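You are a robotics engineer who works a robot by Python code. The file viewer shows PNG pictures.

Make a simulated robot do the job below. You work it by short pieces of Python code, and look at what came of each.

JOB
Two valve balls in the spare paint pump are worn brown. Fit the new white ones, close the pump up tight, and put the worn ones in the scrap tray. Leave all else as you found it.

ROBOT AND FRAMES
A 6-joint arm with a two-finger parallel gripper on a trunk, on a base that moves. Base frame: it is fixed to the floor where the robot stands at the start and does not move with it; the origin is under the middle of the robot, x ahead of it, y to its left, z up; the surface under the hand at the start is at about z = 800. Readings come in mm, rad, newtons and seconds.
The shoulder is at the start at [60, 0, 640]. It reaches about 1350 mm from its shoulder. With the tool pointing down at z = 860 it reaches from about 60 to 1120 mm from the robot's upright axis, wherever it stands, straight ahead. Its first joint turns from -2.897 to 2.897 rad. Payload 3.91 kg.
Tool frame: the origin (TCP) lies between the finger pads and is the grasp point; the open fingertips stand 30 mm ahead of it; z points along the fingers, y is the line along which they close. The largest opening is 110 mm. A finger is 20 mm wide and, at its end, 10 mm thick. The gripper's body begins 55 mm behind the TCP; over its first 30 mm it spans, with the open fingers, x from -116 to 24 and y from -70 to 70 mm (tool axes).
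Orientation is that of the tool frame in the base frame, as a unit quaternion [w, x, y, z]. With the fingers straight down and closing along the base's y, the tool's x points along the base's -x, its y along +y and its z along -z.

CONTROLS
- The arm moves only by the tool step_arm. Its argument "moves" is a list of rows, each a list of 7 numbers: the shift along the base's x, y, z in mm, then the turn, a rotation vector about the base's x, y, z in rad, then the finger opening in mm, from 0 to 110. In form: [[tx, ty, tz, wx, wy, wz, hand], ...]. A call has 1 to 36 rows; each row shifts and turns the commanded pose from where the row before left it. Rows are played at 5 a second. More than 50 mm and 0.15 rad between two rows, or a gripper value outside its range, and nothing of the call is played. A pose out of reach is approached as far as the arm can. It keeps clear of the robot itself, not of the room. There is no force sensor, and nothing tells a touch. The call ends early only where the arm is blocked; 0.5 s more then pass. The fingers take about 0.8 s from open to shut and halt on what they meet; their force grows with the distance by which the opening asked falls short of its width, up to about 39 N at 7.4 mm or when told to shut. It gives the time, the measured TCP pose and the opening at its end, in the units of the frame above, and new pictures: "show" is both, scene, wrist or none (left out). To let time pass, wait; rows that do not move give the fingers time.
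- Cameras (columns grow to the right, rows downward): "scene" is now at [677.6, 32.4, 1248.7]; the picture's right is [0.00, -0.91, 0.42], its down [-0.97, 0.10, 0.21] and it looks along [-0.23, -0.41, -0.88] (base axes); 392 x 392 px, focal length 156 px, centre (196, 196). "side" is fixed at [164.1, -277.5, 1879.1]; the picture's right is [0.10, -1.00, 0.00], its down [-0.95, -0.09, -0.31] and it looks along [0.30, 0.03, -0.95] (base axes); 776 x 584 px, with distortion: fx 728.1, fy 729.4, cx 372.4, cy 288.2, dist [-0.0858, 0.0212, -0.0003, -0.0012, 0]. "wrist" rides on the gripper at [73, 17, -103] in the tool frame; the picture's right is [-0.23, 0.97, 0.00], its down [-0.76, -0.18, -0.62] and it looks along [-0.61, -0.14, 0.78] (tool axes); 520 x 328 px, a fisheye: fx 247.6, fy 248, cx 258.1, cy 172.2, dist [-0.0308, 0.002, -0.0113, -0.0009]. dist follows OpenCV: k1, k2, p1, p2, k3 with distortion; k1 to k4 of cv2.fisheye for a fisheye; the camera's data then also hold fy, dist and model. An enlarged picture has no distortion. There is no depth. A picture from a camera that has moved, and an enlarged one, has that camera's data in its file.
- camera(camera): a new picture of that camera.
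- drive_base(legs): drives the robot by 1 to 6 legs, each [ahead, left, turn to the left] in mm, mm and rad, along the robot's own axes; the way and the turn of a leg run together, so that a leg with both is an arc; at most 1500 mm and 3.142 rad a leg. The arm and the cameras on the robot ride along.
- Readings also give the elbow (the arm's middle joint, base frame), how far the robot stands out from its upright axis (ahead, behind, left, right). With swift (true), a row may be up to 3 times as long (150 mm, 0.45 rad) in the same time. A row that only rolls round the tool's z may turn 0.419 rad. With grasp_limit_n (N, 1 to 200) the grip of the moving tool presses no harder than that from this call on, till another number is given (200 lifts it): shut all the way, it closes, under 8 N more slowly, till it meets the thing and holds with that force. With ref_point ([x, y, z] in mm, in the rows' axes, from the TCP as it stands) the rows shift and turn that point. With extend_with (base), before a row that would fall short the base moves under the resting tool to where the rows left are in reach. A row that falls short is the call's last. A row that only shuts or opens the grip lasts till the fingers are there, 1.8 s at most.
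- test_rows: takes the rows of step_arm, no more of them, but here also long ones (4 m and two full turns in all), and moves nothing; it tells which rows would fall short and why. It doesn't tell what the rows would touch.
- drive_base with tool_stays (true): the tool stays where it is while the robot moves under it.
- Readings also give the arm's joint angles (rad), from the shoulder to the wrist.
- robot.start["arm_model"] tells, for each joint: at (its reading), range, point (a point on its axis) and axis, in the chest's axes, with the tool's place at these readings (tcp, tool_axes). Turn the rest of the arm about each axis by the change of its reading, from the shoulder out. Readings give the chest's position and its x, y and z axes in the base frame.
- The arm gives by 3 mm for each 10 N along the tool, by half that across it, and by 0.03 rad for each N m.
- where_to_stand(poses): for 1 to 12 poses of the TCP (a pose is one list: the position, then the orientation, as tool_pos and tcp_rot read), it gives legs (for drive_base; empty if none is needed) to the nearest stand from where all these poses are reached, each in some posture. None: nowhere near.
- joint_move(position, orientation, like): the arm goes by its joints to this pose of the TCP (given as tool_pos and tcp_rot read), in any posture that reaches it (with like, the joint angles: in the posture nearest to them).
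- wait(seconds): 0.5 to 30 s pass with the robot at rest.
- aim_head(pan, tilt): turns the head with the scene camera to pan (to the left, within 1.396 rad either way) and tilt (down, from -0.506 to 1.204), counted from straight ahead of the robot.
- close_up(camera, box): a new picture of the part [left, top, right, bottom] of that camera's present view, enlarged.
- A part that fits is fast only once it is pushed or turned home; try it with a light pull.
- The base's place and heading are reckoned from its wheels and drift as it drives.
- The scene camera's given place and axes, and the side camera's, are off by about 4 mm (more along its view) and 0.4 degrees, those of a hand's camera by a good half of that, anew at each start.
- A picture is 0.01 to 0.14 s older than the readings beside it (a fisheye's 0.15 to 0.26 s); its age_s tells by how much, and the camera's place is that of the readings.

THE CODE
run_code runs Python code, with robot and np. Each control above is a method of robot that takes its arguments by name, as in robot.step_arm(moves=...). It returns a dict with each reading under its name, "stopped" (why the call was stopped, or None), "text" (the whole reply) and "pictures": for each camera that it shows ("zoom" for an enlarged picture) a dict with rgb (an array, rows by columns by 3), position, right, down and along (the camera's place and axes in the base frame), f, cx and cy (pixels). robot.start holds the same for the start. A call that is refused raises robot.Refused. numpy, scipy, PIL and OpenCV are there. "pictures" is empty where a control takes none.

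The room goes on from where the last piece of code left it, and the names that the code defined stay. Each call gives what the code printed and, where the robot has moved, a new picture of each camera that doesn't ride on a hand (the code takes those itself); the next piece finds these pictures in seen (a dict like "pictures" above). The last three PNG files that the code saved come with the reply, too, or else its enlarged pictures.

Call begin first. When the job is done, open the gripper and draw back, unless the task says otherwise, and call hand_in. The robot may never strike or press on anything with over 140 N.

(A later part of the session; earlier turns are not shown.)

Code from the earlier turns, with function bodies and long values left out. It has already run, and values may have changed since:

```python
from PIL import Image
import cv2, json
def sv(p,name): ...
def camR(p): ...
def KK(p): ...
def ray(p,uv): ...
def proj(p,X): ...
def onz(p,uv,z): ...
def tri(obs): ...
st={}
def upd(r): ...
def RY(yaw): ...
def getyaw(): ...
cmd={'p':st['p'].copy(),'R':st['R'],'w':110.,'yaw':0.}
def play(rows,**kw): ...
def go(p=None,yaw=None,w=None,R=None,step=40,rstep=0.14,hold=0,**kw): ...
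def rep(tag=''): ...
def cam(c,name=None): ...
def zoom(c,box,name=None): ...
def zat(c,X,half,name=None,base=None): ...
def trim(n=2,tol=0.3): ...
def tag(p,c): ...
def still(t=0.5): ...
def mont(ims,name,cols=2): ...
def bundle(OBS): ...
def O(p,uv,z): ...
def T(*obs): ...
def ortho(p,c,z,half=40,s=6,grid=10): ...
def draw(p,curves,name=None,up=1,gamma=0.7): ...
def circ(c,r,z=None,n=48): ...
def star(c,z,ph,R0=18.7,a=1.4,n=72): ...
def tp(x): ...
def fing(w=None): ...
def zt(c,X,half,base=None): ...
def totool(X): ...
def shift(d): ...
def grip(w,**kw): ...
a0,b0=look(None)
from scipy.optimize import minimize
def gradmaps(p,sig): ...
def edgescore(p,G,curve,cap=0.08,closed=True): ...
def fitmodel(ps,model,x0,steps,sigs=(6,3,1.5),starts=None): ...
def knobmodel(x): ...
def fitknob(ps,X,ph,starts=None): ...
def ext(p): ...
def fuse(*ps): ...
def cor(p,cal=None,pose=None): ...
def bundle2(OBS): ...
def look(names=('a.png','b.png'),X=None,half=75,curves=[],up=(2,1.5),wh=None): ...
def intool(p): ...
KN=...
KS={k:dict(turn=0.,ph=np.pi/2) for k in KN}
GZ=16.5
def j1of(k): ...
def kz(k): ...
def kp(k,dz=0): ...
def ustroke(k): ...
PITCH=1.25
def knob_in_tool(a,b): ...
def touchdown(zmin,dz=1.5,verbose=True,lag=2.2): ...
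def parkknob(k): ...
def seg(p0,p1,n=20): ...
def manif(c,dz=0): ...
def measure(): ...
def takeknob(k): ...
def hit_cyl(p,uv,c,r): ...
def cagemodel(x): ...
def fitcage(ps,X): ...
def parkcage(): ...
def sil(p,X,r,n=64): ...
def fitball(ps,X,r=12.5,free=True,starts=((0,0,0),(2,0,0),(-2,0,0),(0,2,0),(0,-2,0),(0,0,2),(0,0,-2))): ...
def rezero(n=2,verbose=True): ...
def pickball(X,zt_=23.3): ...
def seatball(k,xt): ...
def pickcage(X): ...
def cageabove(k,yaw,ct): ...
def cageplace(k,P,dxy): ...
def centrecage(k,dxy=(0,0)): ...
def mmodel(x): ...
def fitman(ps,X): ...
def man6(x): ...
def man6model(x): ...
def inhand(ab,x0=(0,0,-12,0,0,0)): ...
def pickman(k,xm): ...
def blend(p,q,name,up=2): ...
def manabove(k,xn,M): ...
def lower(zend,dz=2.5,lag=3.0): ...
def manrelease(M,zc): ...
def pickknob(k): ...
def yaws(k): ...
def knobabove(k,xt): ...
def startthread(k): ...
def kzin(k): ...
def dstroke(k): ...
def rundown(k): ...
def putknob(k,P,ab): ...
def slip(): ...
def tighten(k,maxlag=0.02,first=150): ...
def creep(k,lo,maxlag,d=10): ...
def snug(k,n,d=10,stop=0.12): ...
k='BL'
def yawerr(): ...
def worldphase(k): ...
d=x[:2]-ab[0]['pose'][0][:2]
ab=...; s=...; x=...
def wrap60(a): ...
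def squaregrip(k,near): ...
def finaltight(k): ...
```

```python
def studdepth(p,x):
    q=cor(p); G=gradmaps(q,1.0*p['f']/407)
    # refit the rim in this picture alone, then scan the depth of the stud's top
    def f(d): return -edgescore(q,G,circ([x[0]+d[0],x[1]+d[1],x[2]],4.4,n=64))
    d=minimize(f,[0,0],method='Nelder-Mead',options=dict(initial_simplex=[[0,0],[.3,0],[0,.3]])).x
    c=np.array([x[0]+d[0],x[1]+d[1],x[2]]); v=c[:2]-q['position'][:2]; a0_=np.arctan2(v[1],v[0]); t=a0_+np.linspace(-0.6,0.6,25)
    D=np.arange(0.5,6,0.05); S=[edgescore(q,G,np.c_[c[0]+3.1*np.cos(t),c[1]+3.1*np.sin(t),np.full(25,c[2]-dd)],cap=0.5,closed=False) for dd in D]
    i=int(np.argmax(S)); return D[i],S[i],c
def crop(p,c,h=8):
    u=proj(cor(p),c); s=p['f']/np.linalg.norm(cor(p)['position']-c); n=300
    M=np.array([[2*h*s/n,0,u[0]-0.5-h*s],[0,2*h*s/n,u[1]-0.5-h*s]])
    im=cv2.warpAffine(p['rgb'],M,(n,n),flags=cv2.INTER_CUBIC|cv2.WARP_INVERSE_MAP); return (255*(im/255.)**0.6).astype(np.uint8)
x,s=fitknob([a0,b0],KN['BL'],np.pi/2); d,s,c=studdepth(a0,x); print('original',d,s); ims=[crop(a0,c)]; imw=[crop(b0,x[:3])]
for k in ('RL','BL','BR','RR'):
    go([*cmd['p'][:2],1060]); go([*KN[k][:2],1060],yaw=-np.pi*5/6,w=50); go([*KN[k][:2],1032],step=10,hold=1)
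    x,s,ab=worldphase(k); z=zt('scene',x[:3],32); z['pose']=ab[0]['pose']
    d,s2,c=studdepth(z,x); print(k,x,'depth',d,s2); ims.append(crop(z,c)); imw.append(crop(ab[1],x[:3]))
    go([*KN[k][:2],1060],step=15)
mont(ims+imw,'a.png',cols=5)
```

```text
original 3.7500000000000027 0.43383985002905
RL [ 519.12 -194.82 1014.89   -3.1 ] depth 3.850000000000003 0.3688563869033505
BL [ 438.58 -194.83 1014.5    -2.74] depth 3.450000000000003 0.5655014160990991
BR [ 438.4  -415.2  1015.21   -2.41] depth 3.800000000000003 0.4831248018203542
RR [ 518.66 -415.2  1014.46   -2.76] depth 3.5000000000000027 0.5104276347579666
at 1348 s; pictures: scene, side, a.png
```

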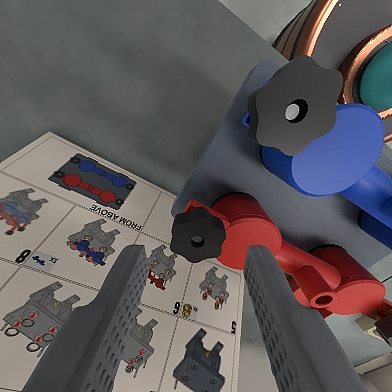

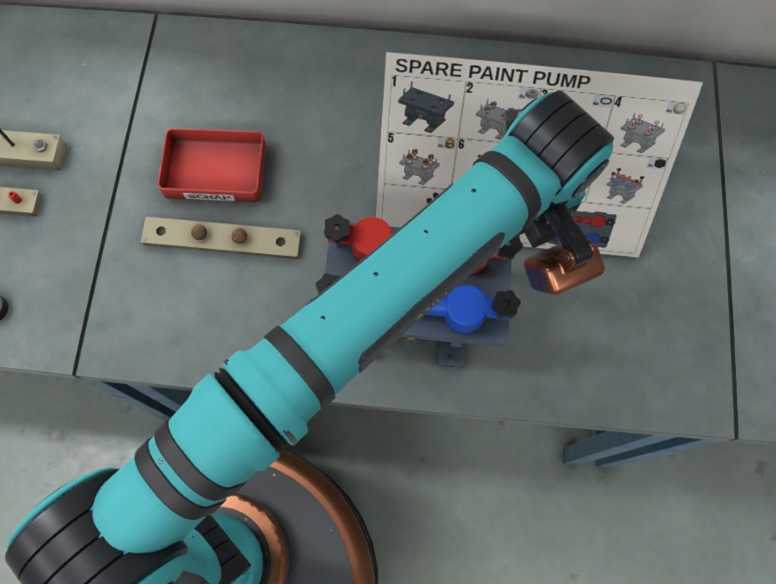

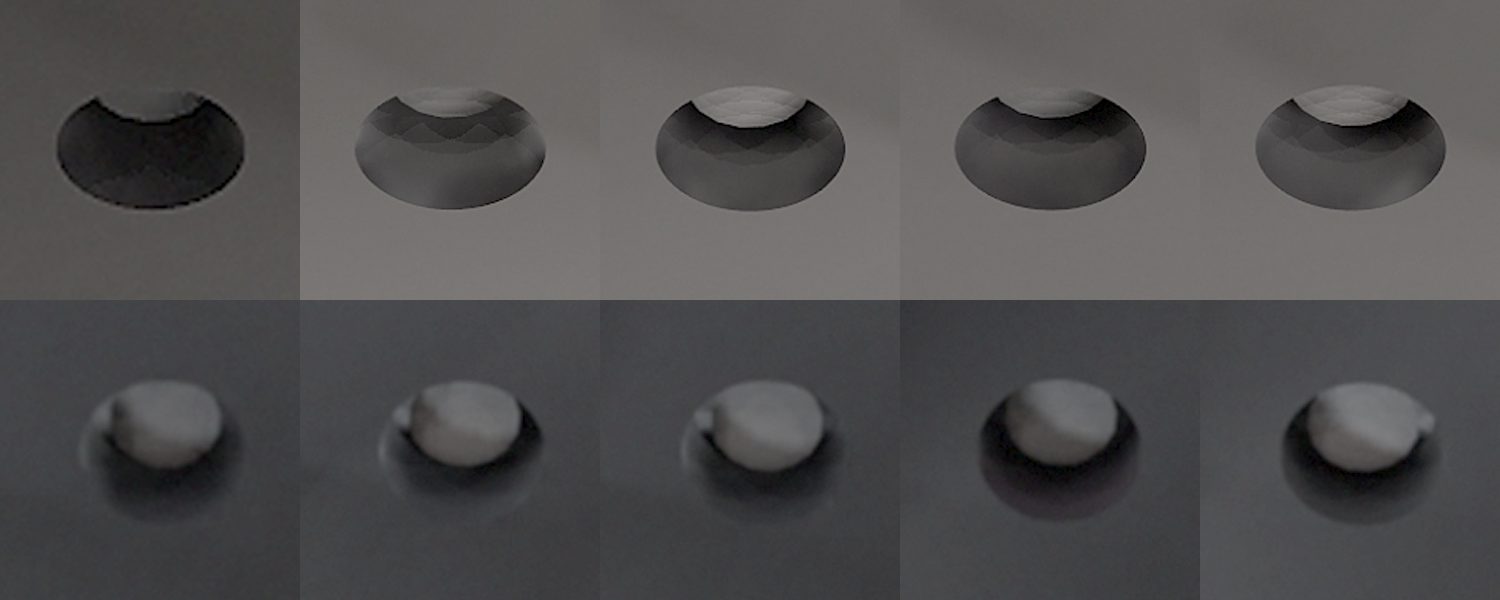

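```python
KS['BL']['in']=2*np.pi*4.44
def backoff(k,deg):
    go([*cmd['p'][:2],1060]); go([*KN[k][:2],1060],yaw=-1.5,w=46); go([*KN[k][:2],1045]); rezero(1); go([*KN[k][:2],1031],step=8,hold=1)
    x=squaregrip(k,-1.0); e0=yawerr(); prev=0
    for i in range(int(deg/12)):
        d=np.radians(12); go(yaw=cmd['yaw']+d,rstep=0.07,hold=1); e1=yawerr()-e0
        xs,s,Wd,ab=slip(); sl=prev+wrap60(xs[3]-prev); KS[k]['in']+=-d+(sl-prev); prev=sl
        print(k,'in %.3f'%(KS[k]['in']/2/np.pi),'lag %.3f'%e1,'slip %.3f'%sl)
    grip(46); go([*KN[k][:2],1060],step=12)
backoff('BL',72)
finaltight('BR')
```

```text
rezero [-0.46  1.08  0.38] [0.0034, -0.0013, 0.0004]
BL in 4.436 lag -0.007 slip 0.185
BL in 4.417 lag -0.023 slip 0.273
BL in 4.382 lag -0.015 slip 0.266
BL in 4.350 lag -0.016 slip 0.272
BL in 4.310 lag -0.014 slip 0.232
BL in 4.283 lag -0.017 slip 0.268
rezero [ 1.37 -0.97 -0.2 ] [0.0002, -0.0082, -0.0011]
BR 0 in 4.004 lag 0.007 w 33.8 slip -0.210 z 1014.5 None
BR 1 in 4.007 lag 0.008 w 34.8 slip -0.090 z 1014.0 None
BR 1 in 4.003 lag 0.007 w 34.1 slip -0.218 z 1014.4 None
final BR [ 438.36 -416.35 1014.74    1.75] 0.5505229354377954
at 1391 s; pictures: scene, side, a.png, b.png
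```

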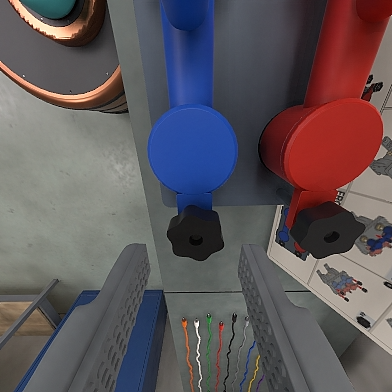

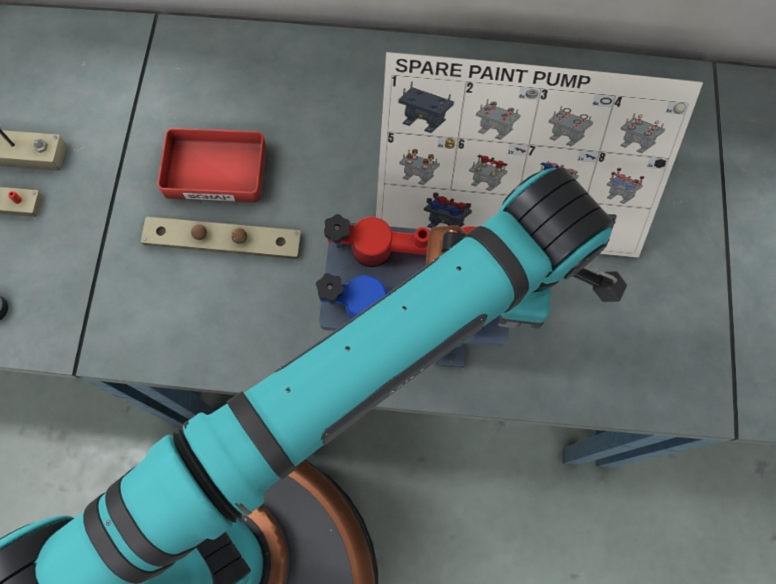

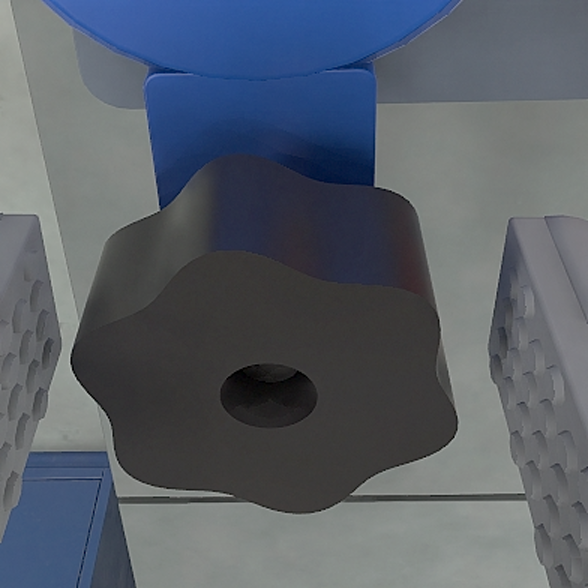

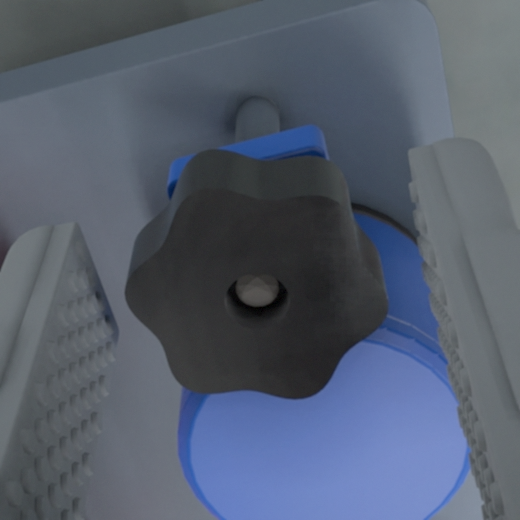

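```python
def hardtight(k,limit=-0.42,d=8):
    lo,hi=yaws(k)
    go([*cmd['p'][:2],1060]); go([*KN[k][:2],1060],yaw=hi,w=46,rstep=0.14); go([*KN[k][:2],1045]); rezero(1); go([*KN[k][:2],1031.3],step=8,hold=1)
    x=squaregrip(k,hi+0.1); e0=yawerr(); prev=0.; n0=KS[k]['in']
    while cmd['yaw']>lo+0.2:
        r=go(yaw=cmd['yaw']-np.radians(d),rstep=0.07,hold=1); e1=yawerr()-e0
        xs,s,Wd,ab=slip(); sl=prev+wrap60(xs[3]-prev); KS[k]['in']+=np.radians(d)+(sl-prev); prev=sl
        print(k,'in %.3f'%(KS[k]['in']/2/np.pi),'lag %.3f'%e1,'w',st['w'],'slip %.3f'%sl,'z %.1f'%Wd[2],r['stopped'])
        if sl<limit or r['stopped'] or e1>0.045 or KS[k]['in']>2*np.pi*4.5: break
    grip(46); x,s,ab=worldphase(k); print('final',k,x,'gained %.3f turn'%((KS[k]['in']-n0)/2/np.pi)); draw(ab[0],[],'a.png',up=1.5); draw(ab[1],[],'b.png')
    go([*KN[k][:2],1060],step=12)
hardtight('BR')
```

```text
rezero [0.01 1.51 0.13] [-0.0005, 0.0048, 0.0066]
BR in 4.006 lag 0.008 w 34.3 slip -0.121 z 1014.5 None
BR in 4.008 lag 0.022 w 34.0 slip -0.247 z 1014.4 None
BR in 4.010 lag 0.025 w 34.2 slip -0.377 z 1014.5 None
BR in 4.007 lag 0.019 w 34.7 slip -0.534 z 1014.4 None
final BR [ 437.83 -415.4  1013.97    1.75] gained 0.004 turn
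at 1407 s; pictures: scene, side, a.png, b.png
```

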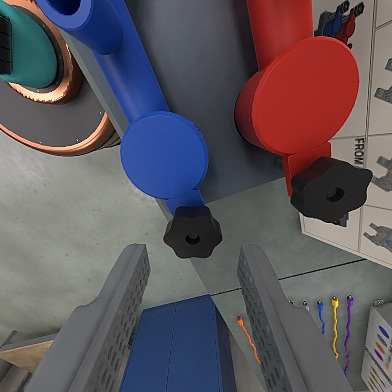

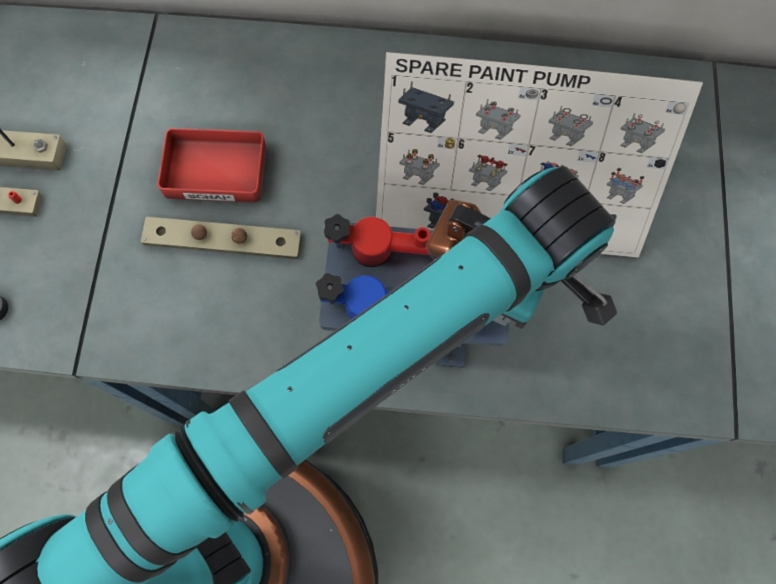

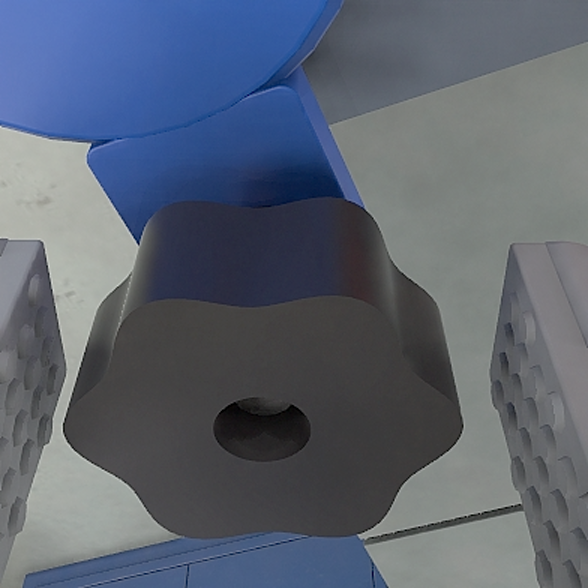

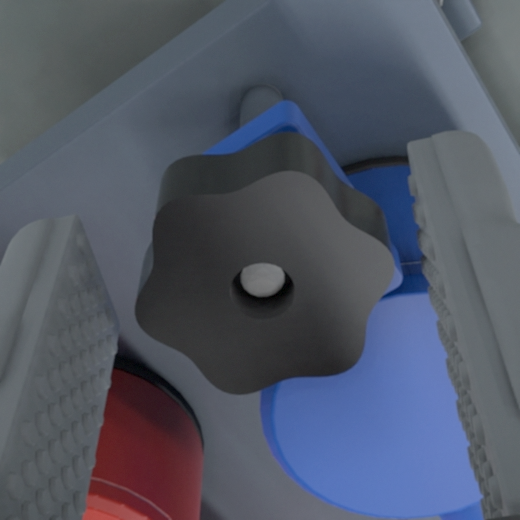

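```python
def backoff(k,deg,d=20):
    go([*cmd['p'][:2],1060]); go([*KN[k][:2],1060],yaw=-2.0,w=46); go([*KN[k][:2],1045]); rezero(1); go([*KN[k][:2],1031],step=8,hold=1)
    x=squaregrip(k,-1.9); e0=yawerr(); prev=0
    for i in range(int(deg/d)):
        dd=np.radians(d); go(yaw=cmd['yaw']+dd,rstep=0.1,hold=1); e1=yawerr()-e0
        xs,s,Wd,ab=slip(); sl=prev+wrap60(xs[3]-prev); KS[k]['in']+=-dd+(sl-prev); prev=sl
        print(k,'in %.3f'%(KS[k]['in']/2/np.pi),'lag %.3f'%e1,'slip %.3f'%sl)
    grip(46); go([*KN[k][:2],1060],step=12)
backoff('BL',180)
hardtight('BL',d=12)
```

```text
rezero [-0.62  1.38 -0.43] [-0.0046, 0.0024, -0.0055]
BL in 4.231 lag -0.012 slip 0.024
BL in 4.176 lag -0.014 slip 0.028
BL in 4.119 lag -0.011 slip 0.019
BL in 4.066 lag -0.006 slip 0.035
BL in 4.004 lag -0.007 slip -0.005
BL in 3.954 lag -0.006 slip 0.028
BL in 3.900 lag -0.006 slip 0.042
BL in 3.844 lag -0.003 slip 0.038
BL in 3.792 lag -0.008 slip 0.058
rezero [-1.74 -0.06  0.52] [-0.0042, -0.0027, 0.0023]
BL in 3.828 lag 0.002 w 34.7 slip 0.015 z 1015.0 None
BL in 3.861 lag 0.002 w 34.7 slip 0.016 z 1015.3 None
BL in 3.894 lag 0.004 w 34.7 slip 0.014 z 1014.9 None
BL in 3.927 lag 0.002 w 34.7 slip 0.012 z 1015.6 None
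BL in 3.961 lag 0.002 w 34.7 slip 0.017 z 1015.2 None
BL in 3.994 lag 0.002 w 34.7 slip 0.014 z 1015.4 None
BL in 4.027 lag 0.005 w 34.7 slip 0.012 z 1015.3 None
BL in 4.060 lag 0.004 w 34.7 slip 0.007 z 1015.4 None
BL in 4.093 lag 0.007 w 34.7 slip 0.006 z 1015.0 None
BL in 4.121 lag 0.005 w 34.7 slip -0.029 z 1015.2 None
BL in 4.155 lag 0.006 w 34.7 slip -0.021 z 1015.4 None
BL in 4.187 lag 0.010 w 34.7 slip -0.030 z 1015.3 None
BL in 4.218 lag 0.012 w 34.7 slip -0.044 z 1015.5 None
BL in 4.251 lag 0.010 w 34.7 slip -0.049 z 1015.4 None
BL in 4.292 lag 0.011 w 34.7 slip 0.003 z 1015.6 None
BL in 4.323 lag 0.014 w 34.6 slip -0.012 z 1015.3 None
BL in 4.324 lag 0.009 w 33.9 slip -0.214 z 1015.1 None
BL in 4.346 lag 0.023 w 33.8 slip -0.291 z 1014.4 None
BL in 4.346 lag 0.019 w 34.8 slip -0.500 z 1014.3 None
final BL [ 437.93 -194.71 1014.78   -2.08] gained 0.554 turn
at 1479 s; pictures: scene, side, a.png, b.png
```

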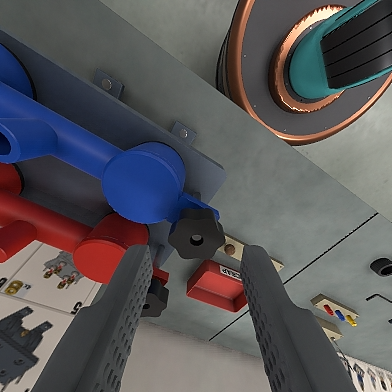

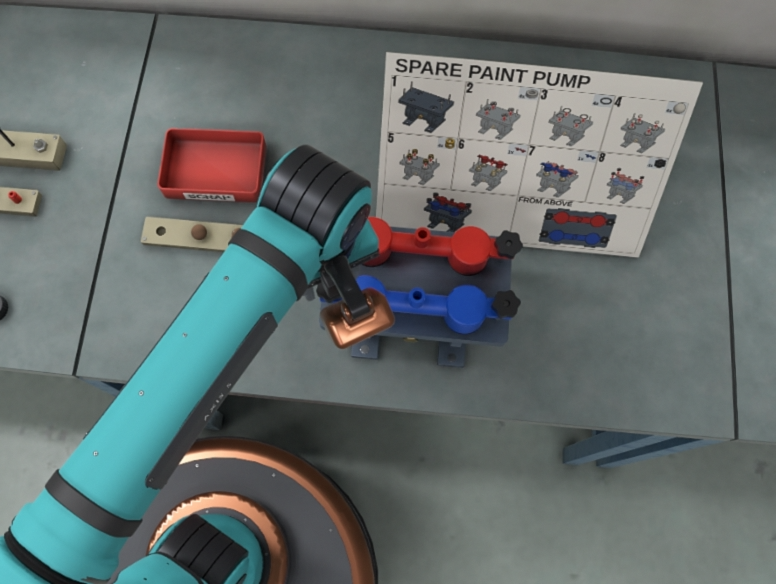

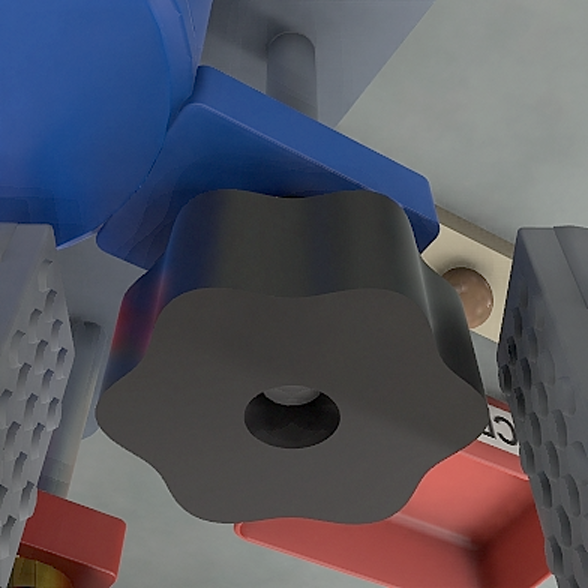

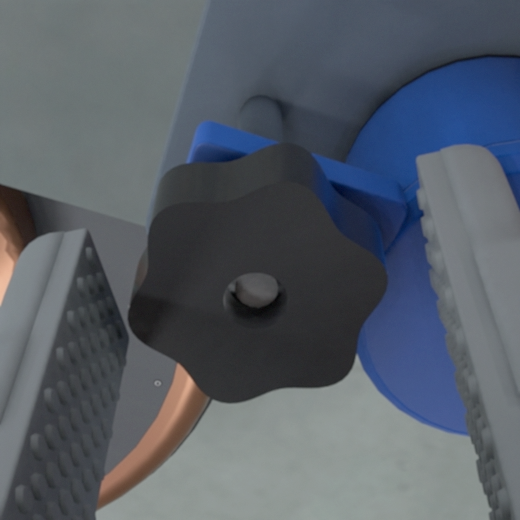

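```python
backoff('BR',120,d=15)
hardtight('BR',d=12)
```

```text
rezero [ 0.95  1.61 -1.07] [-0.0066, 0.0016, 0.0018]
BR in 3.965 lag -0.007 slip -0.000
BR in 3.923 lag -0.005 slip -0.001
BR in 3.880 lag -0.007 slip -0.010
BR in 3.834 lag -0.004 slip -0.038
BR in 3.800 lag -0.003 slip 0.009
BR in 3.753 lag -0.003 slip -0.024
BR in 3.719 lag -0.003 slip 0.026
BR in 3.677 lag -0.005 slip 0.019
rezero [-0.47 -0.29 -0.19] [-0.0042, -0.0065, -0.0043]
BR in 3.710 lag -0.000 w 34.8 slip -0.002 z 1015.6 None
BR in 3.744 lag 0.005 w 34.8 slip 0.003 z 1015.4 None
BR in 3.778 lag 0.003 w 34.8 slip 0.006 z 1015.4 None
BR in 3.812 lag -0.002 w 34.8 slip 0.010 z 1015.2 None
BR in 3.846 lag 0.000 w 34.8 slip 0.018 z 1014.5 None
BR in 3.879 lag 0.000 w 34.8 slip 0.013 z 1014.8 None
BR in 3.911 lag -0.000 w 34.8 slip 0.009 z 1014.6 None
BR in 3.945 lag 0.000 w 34.8 slip 0.009 z 1014.6 None
BR in 3.976 lag 0.002 w 34.8 slip -0.004 z 1015.3 None
BR in 4.010 lag 0.003 w 34.8 slip -0.003 z 1014.7 None
BR in 4.012 lag 0.008 w 34.1 slip -0.200 z 1015.2 None
BR in 4.012 lag 0.017 w 34.5 slip -0.408 z 1015.1 None
BR in 4.014 lag 0.009 w 34.4 slip -0.600 z 1015.0 None
final BR [ 437.57 -415.06 1015.04   -0.35] gained 0.338 turn
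at 1536 s; pictures: scene, side, a.png, b.png
```

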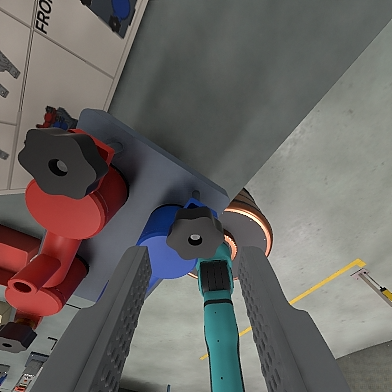

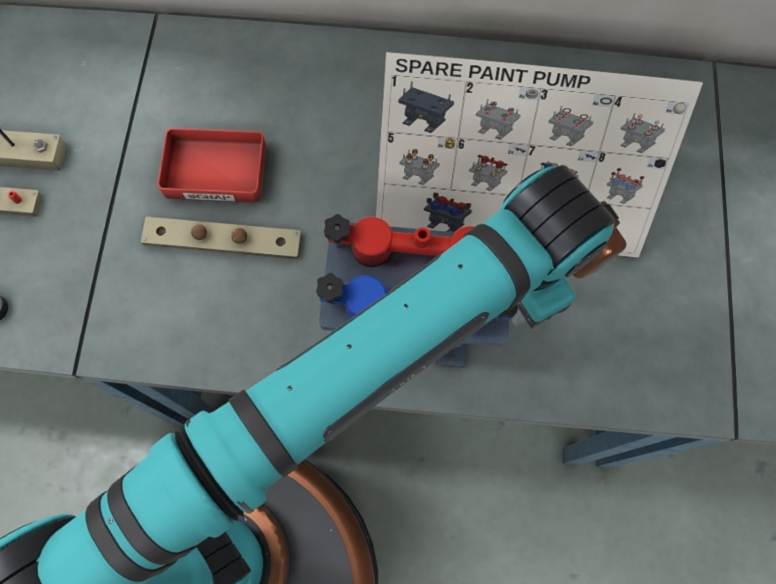

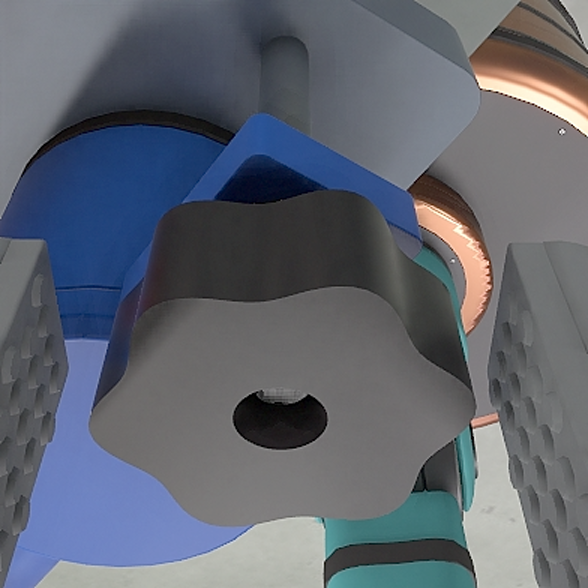

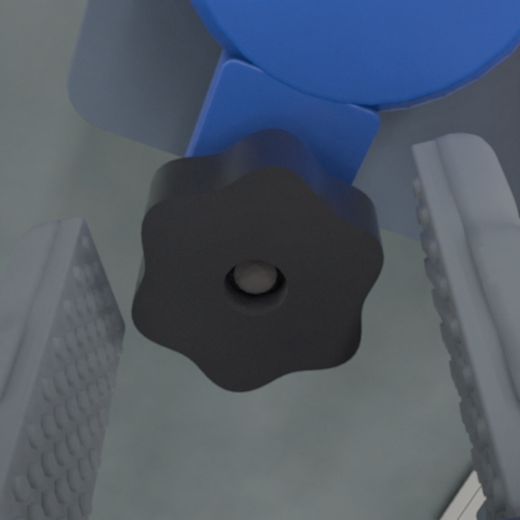

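```python
k='BL'
backoff(k,180,d=30)
def upstroke(k,ang):
    lo,hi=yaws(k)
    go([*KN[k][:2],kzin(k)+GZ],w=46,step=10); go(yaw=lo+0.9,rstep=0.4,hold=1)
    x=squaregrip(k,lo+0.9); ang=min(ang,hi+0.2-cmd['yaw'])
    go(yaw=cmd['yaw']+ang,rstep=0.3); xs,s,Wd,ab=slip(); KS[k]['in']+=-ang+wrap60(xs[3]); print(k,'in %.3f'%(KS[k]['in']/2/np.pi),'slip %.3f'%wrap60(xs[3]),Wd)
    grip(46)
upstroke(k,np.radians(240))
go([*KN[k][:2],1060],step=12)
print('test the partner while BL is loose')
KS['BR']['in']=2*np.pi*4.005
lo,hi=yaws('BR'); kk='BR'
go([*KN[kk][:2],1060],yaw=0.5,w=46); go([*KN[kk][:2],1045]); rezero(1); go([*KN[kk][:2],1031.3],step=8,hold=1)
x=squaregrip(kk,0.9); e0=yawerr(); prev=0
for i in range(2):
    go(yaw=cmd['yaw']-np.radians(8),rstep=0.07,hold=1); e1=yawerr()-e0
    xs,s,Wd,ab=slip(); sl=prev+wrap60(xs[3]-prev); KS[kk]['in']+=np.radians(8)+(sl-prev); prev=sl
    print(kk,'in %.3f'%(KS[kk]['in']/2/np.pi),'lag %.3f'%e1,'slip %.3f'%sl)
grip(46); go([*KN[kk][:2],1060],step=12)
```

```text
rezero [ 0.19  0.41 -1.46] [-0.0036, -0.0021, 0.0031]
BL in 4.258 lag -0.011 slip -0.030
BL in 4.176 lag -0.007 slip -0.016
BL in 4.101 lag -0.006 slip 0.031
BL in 4.013 lag -0.008 slip 0.005
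BL in 3.933 lag -0.003 slip 0.026
BL in 3.849 lag -0.002 slip 0.022
BL in 3.186 slip 0.025 [ 438.5  -195.59 1016.72]
test the partner while BL is loose
rezero [-0.81  0.58 -0.23] [-0.0001, -0.0024, -0.0014]
BR in 4.006 lag 0.018 slip -0.133
BR in 4.009 lag 0.023 slip -0.252
at 1589 s; pictures: scene, side, 2886_zoom.png, 2890_zoom.png, 2892_zoom.png
```

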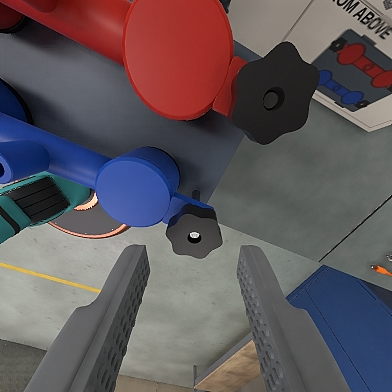

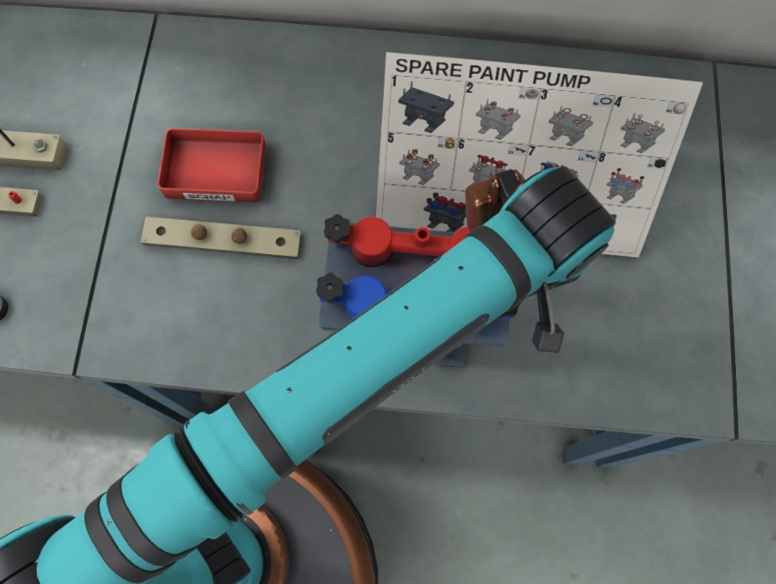

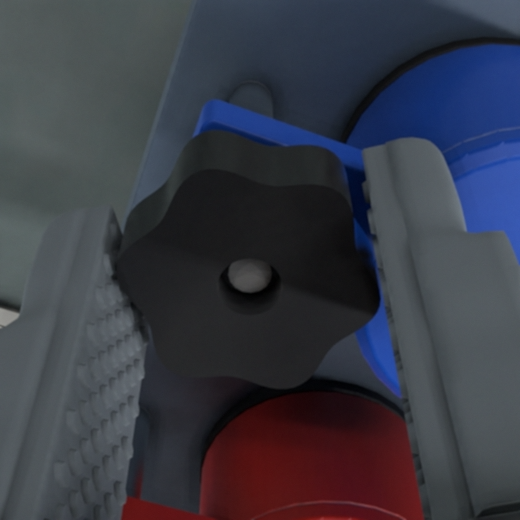

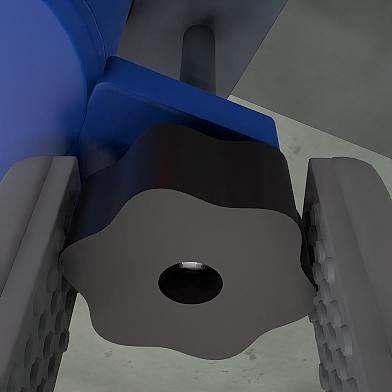

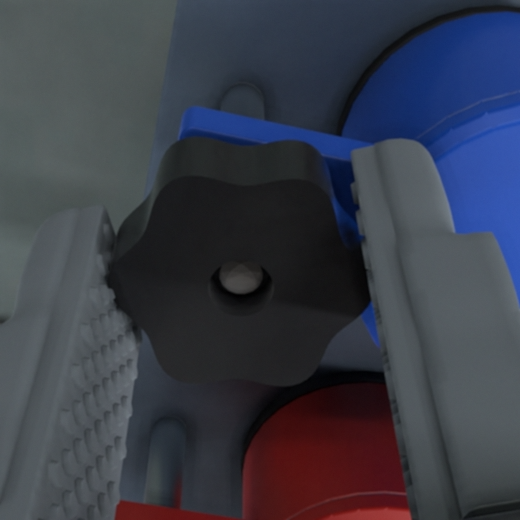

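```python
k='BL'
go([*KN[k][:2],1060]); go([*KN[k][:2],1045]); rezero(1)
while KS[k]['in']>2*np.pi*0.80:
    upstroke(k,min(np.radians(300),KS[k]['in']-2*np.pi*0.72))
lo,hi=yaws(k)
go([*KN[k][:2],kzin(k)+GZ],w=46,step=10); go(yaw=lo+0.75,rstep=0.4,hold=1); x=squaregrip(k,lo+0.75); print(x,cmd['yaw'])
z0=st['p'][2]; go(cmd['p']+[0,0,5],hold=1); print('pull',z0,st['p'][2]); n0=KS[k]['in']
while cmd['yaw']<hi+0.15:
    go(yaw=cmd['yaw']+np.radians(12),rstep=0.11,hold=1); KS[k]['in']-=np.radians(12)
    rise=st['p'][2]-z0-(n0-KS[k]['in'])/2/np.pi*PITCH
    print('in %.3f'%(KS[k]['in']/2/np.pi),'z',st['p'][2],'rise %.1f'%rise)
    if rise>2.6: break
xs,s,Wd,ab=slip(); print(xs,Wd); draw(ab[0],[],'a.png',up=1.5); draw(ab[1],[],'b.png');
```

```text
rezero [ 0.31 -0.09 -1.34] [-0.003, 0.0019, -0.0022]
BL in 2.354 slip 0.008 [ 438.3  -195.73 1016.96]
BL in 1.521 slip 0.002 [ 438.75 -195.97 1017.13]
BL in 0.721 slip 0.009 [ 438.04 -196.   1018.83]
[ 439.22 -195.78 1019.73   -3.31] -3.2980989289076224
pull 1035.9 1035.9
in 0.688 z 1036.0 rise 0.1
in 0.655 z 1036.0 rise 0.0
in 0.621 z 1036.1 rise 0.1
in 0.588 z 1036.4 rise 0.3
in 0.555 z 1036.4 rise 0.3
in 0.521 z 1036.5 rise 0.3
in 0.488 z 1036.5 rise 0.3
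in 0.455 z 1036.6 rise 0.4
in 0.421 z 1035.5 rise -0.8
in 0.388 z 1035.6 rise -0.7
in 0.355 z 1035.6 rise -0.8
in 0.321 z 1035.7 rise -0.7
in 0.288 z 1035.7 rise -0.7
in 0.255 z 1036.3 rise -0.2
in 0.221 z 1036.4 rise -0.1
in 0.188 z 1036.4 rise -0.2
in 0.155 z 1036.5 rise -0.1
in 0.121 z 1036.4 rise -0.2
in 0.088 z 1036.4 rise -0.3
in 0.055 z 1036.5 rise -0.2
in 0.021 z 1042.2 rise 5.4
[-0.23  0.41 16.07  0.03] [ 437.76 -195.14 1024.97]
at 1655 s; pictures: scene, side, a.png, b.png
```

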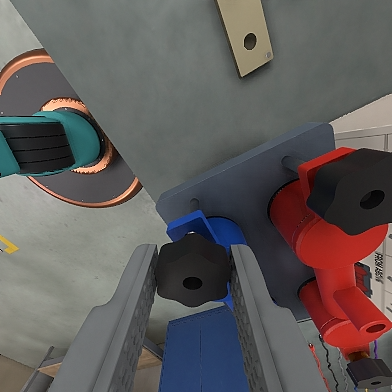

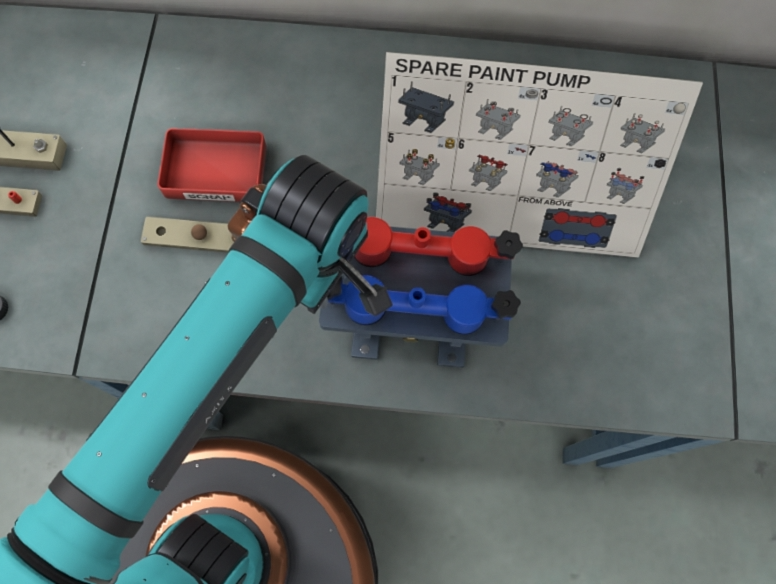

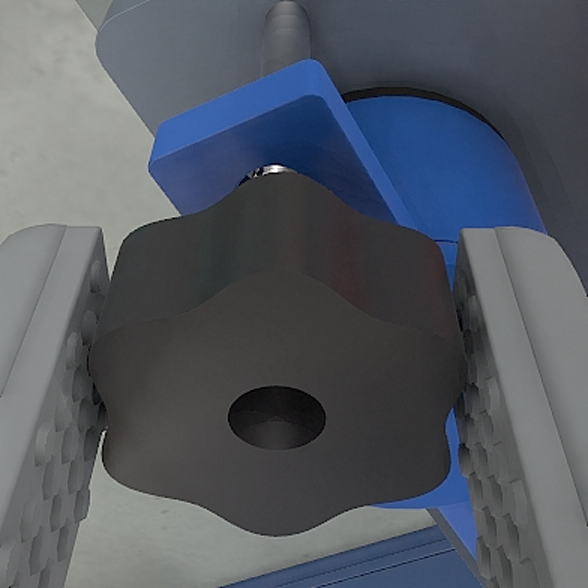

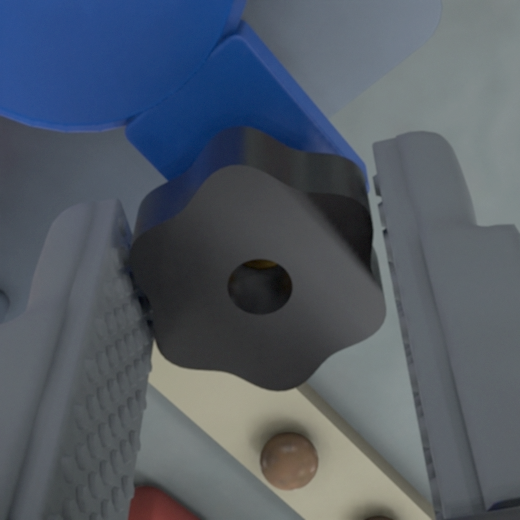

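```python
k='BL'
go(cmd['p']+[0,0,20],step=4)
a,b=look(None,half=60); xt,s=knob_in_tool(a,b); print(xt)
lo,hi=yaws(k); go(yaw=hi,rstep=0.2)
P=np.array([*KN[k][:2],1020.])-cmd['R'].apply(xt[:3]); go(P+[0,0,24]); rezero(3)
a,b=look(None,half=60,X=tp([0,0,38])); draw(a,[],'a.png',up=2); Image.open('a.png').save('d.png')
putknob(k,P,(a,b))
# last stroke: quick to 3.85, then in small steps
go([*KN[k][:2],1060],yaw=hi,w=46); go([*KN[k][:2],1045]); rezero(1); go([*KN[k][:2],1032],step=8,hold=1)
x=squaregrip(k,hi+0.1); e0=yawerr(); go(yaw=cmd['yaw']-np.radians(195),rstep=0.25); KS[k]['in']+=np.radians(195); prev=0
while cmd['yaw']>lo-0.1:
    go(yaw=cmd['yaw']-np.radians(10),rstep=0.09,hold=1); e1=yawerr()-e0
    xs,s,Wd,ab=slip(); sl=prev+wrap60(xs[3]-prev); KS[k]['in']+=np.radians(10)+(sl-prev); prev=sl
    print(k,'in %.3f'%(KS[k]['in']/2/np.pi),'lag %.3f'%e1,'slip %.3f'%sl,'z %.1f'%Wd[2])
    if sl<-0.3: break
grip(46); go([*KN[k][:2],1060],step=12)
```

```text
[-0.21  0.43 16.06  0.03]
rezero [-0.72 -0.16 -0.72] [0.0002, 0.0021, 0.002]
1049.1 [0.9  0.09 0.74] [-0.001, -0.002, -0.003]
1047.1 [ 0.2  -0.21 -0.56] [0.001, -0.003, -0.003]
1045.1 [-0.7  -0.91 -0.56] [-0.002, -0.003, -0.003]
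1043.1 [0.5  0.09 0.04] [0.001, -0.003, -0.003]
1041.1 [-1.3  -0.61 -0.56] [-0.002, -0.008, -0.003]
1039.1 [-0.8  -0.81  0.04] [-0.002, -0.003, -0.003]
1037.1 [ 0.2  -0.51  0.04] [0.001, -0.003, -0.003]
1035.1 [ 0.7  -0.91  0.94] [-0.0, -0.004, -0.001]
1033.1 [ 0.7  -0.91  2.94] [-0.0, -0.004, -0.001]
contact p [ 438.6 -196.6 1036. ] err [ 0.7  -0.91  2.94] roterr [-0.0002, -0.0045, -0.0011] yaw 2.108 w 34.9 j [ 0.48 -0.29  0.    1.91  0.    1.52 -2.59] t 1672.2
a p [ 438.4 -196.6 1035.9] err [ 0.4  -1.2   2.54] roterr [-0.0044, -0.0041, 0.0053] yaw 1.514 w 34.9 j [ 0.48 -0.29  0.    1.91  0.    1.52 -1.99] t 1673.7
b p [ 439.  -194.6 1035.1] err [1.   0.8  1.74] roterr [0.004, -0.004, 0.0015] yaw -3.126 w 34.9 j [ 0.48 -0.29  0.    1.91  0.    1.52  2.65] t 1677.5
pull 1035.1 1035.2
caught True
BL in 1.67 w 34.9 34.8 z 1035.5 1034.6 lag -0.002 xy [ 438.7 -194.7] None
BL in 2.50 w 34.6 34.6 z 1034.2 1033.4 lag 0.004 xy [ 439.1 -196.1] None
BL in 3.33 w 35.1 35.0 z 1033.6 1032.7 lag -0.002 xy [ 438.3 -195.6] None
now [ 438.15 -195.36 1015.61   -3.16] 0.4898936738096753 expected 1015.6333333333333
rezero [-0.03  0.47 -0.56] [-0.0047, 0.0002, 0.0066]
BL in 3.897 lag -0.003 slip -0.035 z 1015.1
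BL in 3.927 lag 0.004 slip -0.022 z 1015.2
BL in 3.962 lag -0.000 slip 0.025 z 1015.0
BL in 3.985 lag 0.002 slip -0.005 z 1014.6
BL in 4.015 lag -0.001 slip 0.006 z 1014.9
BL in 4.042 lag 0.004 slip 0.004 z 1014.8
BL in 4.069 lag 0.002 slip -0.002 z 1014.9
BL in 4.097 lag 0.005 slip -0.000 z 1014.4
BL in 4.123 lag 0.001 slip -0.013 z 1014.7
BL in 4.151 lag 0.006 slip -0.010 z 1014.9
BL in 4.180 lag 0.005 slip -0.005 z 1014.8
at 1745 s; pictures: scene, side, a.png, d.png, c.png
```

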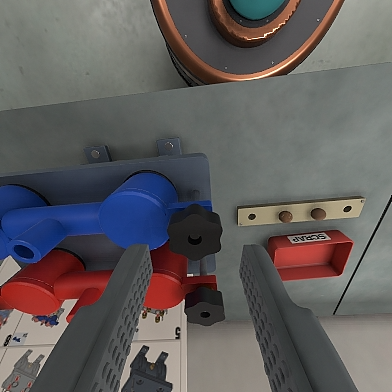

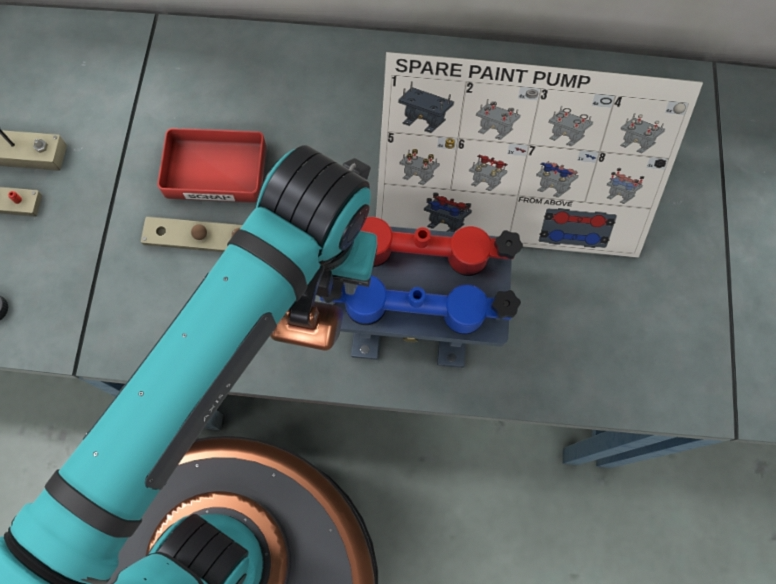

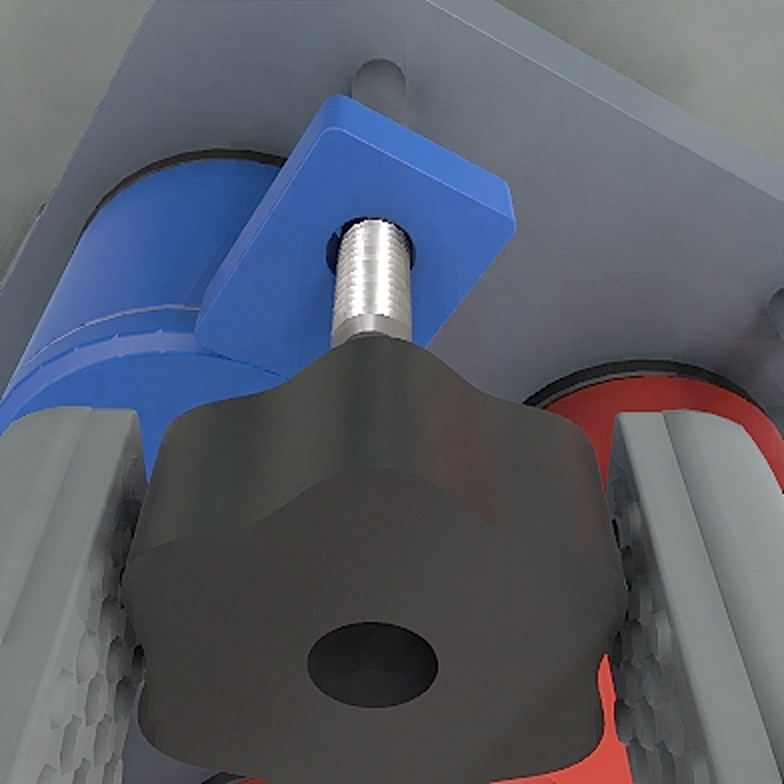

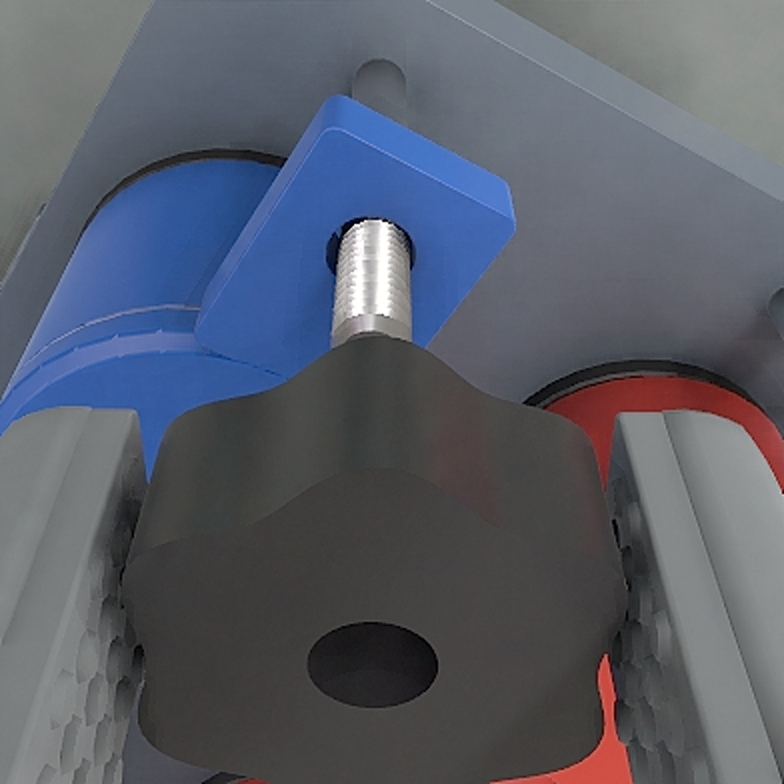

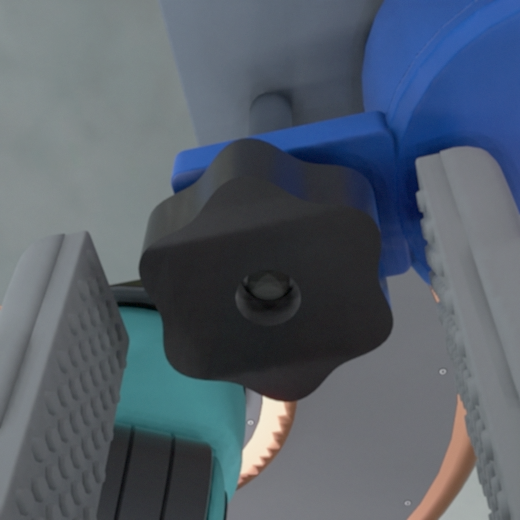

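```python
def overknob(k):
    go([*cmd['p'][:2],1060],step=15); go([*KN[k][:2],1060],w=46); go([*KN[k][:2],1046]); rezero(1,False)
def slacken(k,to):
    overknob(k)
    while KS[k]['in']>2*np.pi*(to+0.05): upstroke(k,min(np.radians(300),KS[k]['in']-2*np.pi*to))
    go([*KN[k][:2],1060],step=12)
def downto(k,to):
    lo,hi=yaws(k); overknob(k)
    while KS[k]['in']<2*np.pi*(to-0.02):
        go([*KN[k][:2],kzin(k)+GZ],w=46,step=10); go(yaw=hi-0.3,rstep=0.4,hold=1)
        x=squaregrip(k,hi+0.2); ang=min(2*np.pi*to-KS[k]['in'],cmd['yaw']-lo+0.1)
        go(yaw=cmd['yaw']-ang,rstep=0.3); xs,s,Wd,ab=slip(); KS[k]['in']+=ang+wrap60(xs[3]); print(k,'in %.3f'%(KS[k]['in']/2/np.pi),'slip %.3f'%wrap60(xs[3]),Wd)
        grip(46)
def probe(k,to=4.12,d=10,limit=-0.2):
    lo,hi=yaws(k)
    go([*KN[k][:2],kzin(k)+GZ],w=46,step=10); go(yaw=hi-0.3,rstep=0.4,hold=1)
    x=squaregrip(k,hi+0.2); e0=yawerr(); prev=0; stop=False
    while KS[k]['in']<2*np.pi*to and cmd['yaw']>lo:
        go(yaw=cmd['yaw']-np.radians(d),rstep=0.09,hold=1); e1=yawerr()-e0
        xs,s,Wd,ab=slip(); sl=prev+wrap60(xs[3]-prev); KS[k]['in']+=np.radians(d)+(sl-prev); prev=sl
        print(k,'in %.3f'%(KS[k]['in']/2/np.pi),'lag %.3f'%e1,'slip %.3f'%sl,'z %.1f'%Wd[2])
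        if sl<limit: stop=True; break
    grip(46); go([*KN[k][:2],1060],step=12); draw(ab[1],[],'a.png'); return stop
slacken('BL',2.5); slacken('BR',2.4)
downto('BR',3.9); print('stop' if probe('BR') else 'no stop')
```

```text
BL in 3.347 slip 0.006 [ 438.63 -196.2  1015.65]
BL in 2.516 slip 0.012 [ 438.28 -195.97 1016.41]
BR in 3.180 slip 0.023 [ 437.95 -415.32 1015.5 ]
BR in 2.401 slip 0.006 [ 437.94 -416.01 1016.49]
BR in 3.193 slip -0.019 [ 438.71 -415.8  1016.32]
BR in 3.898 slip -0.011 [ 438.46 -414.62 1015.07]
BR in 3.928 lag -0.004 slip 0.012 z 1014.9
BR in 3.956 lag 0.000 slip 0.017 z 1014.9
BR in 3.986 lag 0.001 slip 0.027 z 1015.0
BR in 4.011 lag -0.000 slip 0.013 z 1014.8
BR in 4.038 lag 0.004 slip 0.006 z 1015.1
BR in 4.064 lag -0.002 slip -0.006 z 1014.9
BR in 4.094 lag 0.003 slip 0.006 z 1015.1
BR in 4.121 lag -0.003 slip 0.002 z 1014.9
no stop
at 1847 s; pictures: scene, side, a.png
```

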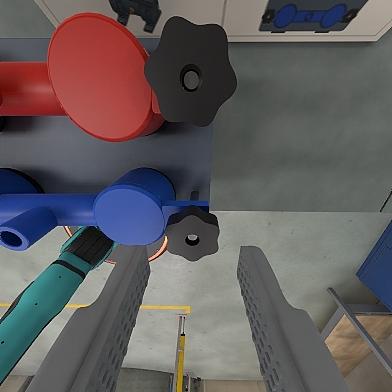

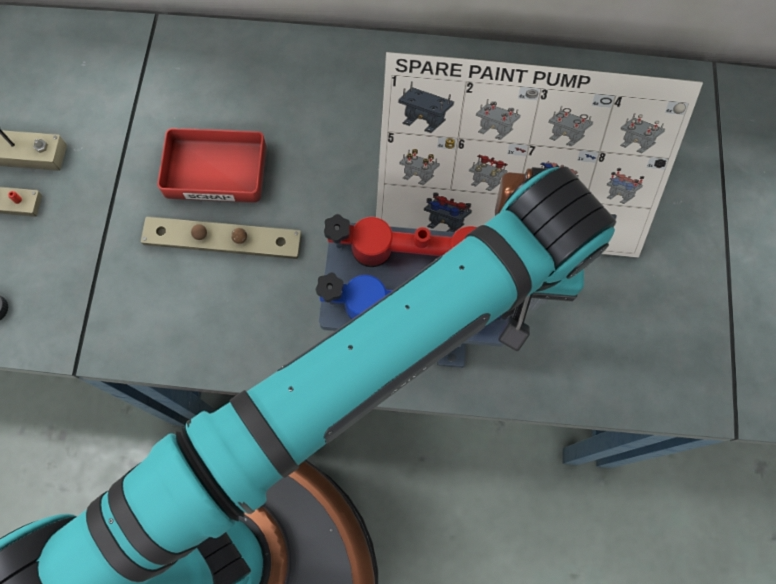

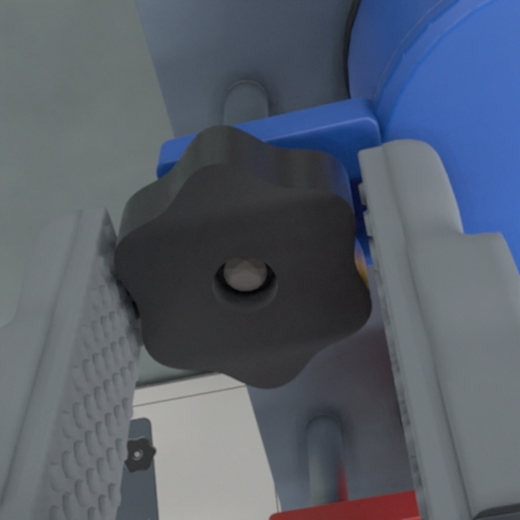

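```python
downto('BL',3.9); print('stop' if probe('BL') else 'no stop')
```

```text
BL in 3.349 slip -0.004 [ 438.8  -195.53 1015.46]
BL in 3.893 slip -0.046 [ 438.   -194.71 1015.23]
BL in 3.922 lag 0.008 slip 0.011 z 1014.5
BL in 3.951 lag 0.006 slip 0.015 z 1014.4
BL in 3.977 lag 0.005 slip 0.004 z 1014.6
BL in 4.004 lag 0.005 slip 0.003 z 1014.5
BL in 4.031 lag 0.005 slip -0.001 z 1015.1
BL in 4.060 lag 0.006 slip 0.002 z 1014.8
BL in 4.088 lag 0.010 slip 0.006 z 1014.6
BL in 4.116 lag 0.009 slip 0.004 z 1015.1
BL in 4.142 lag 0.010 slip -0.005 z 1014.8
no stop
at 1894 s; pictures: scene, side, a.png
```

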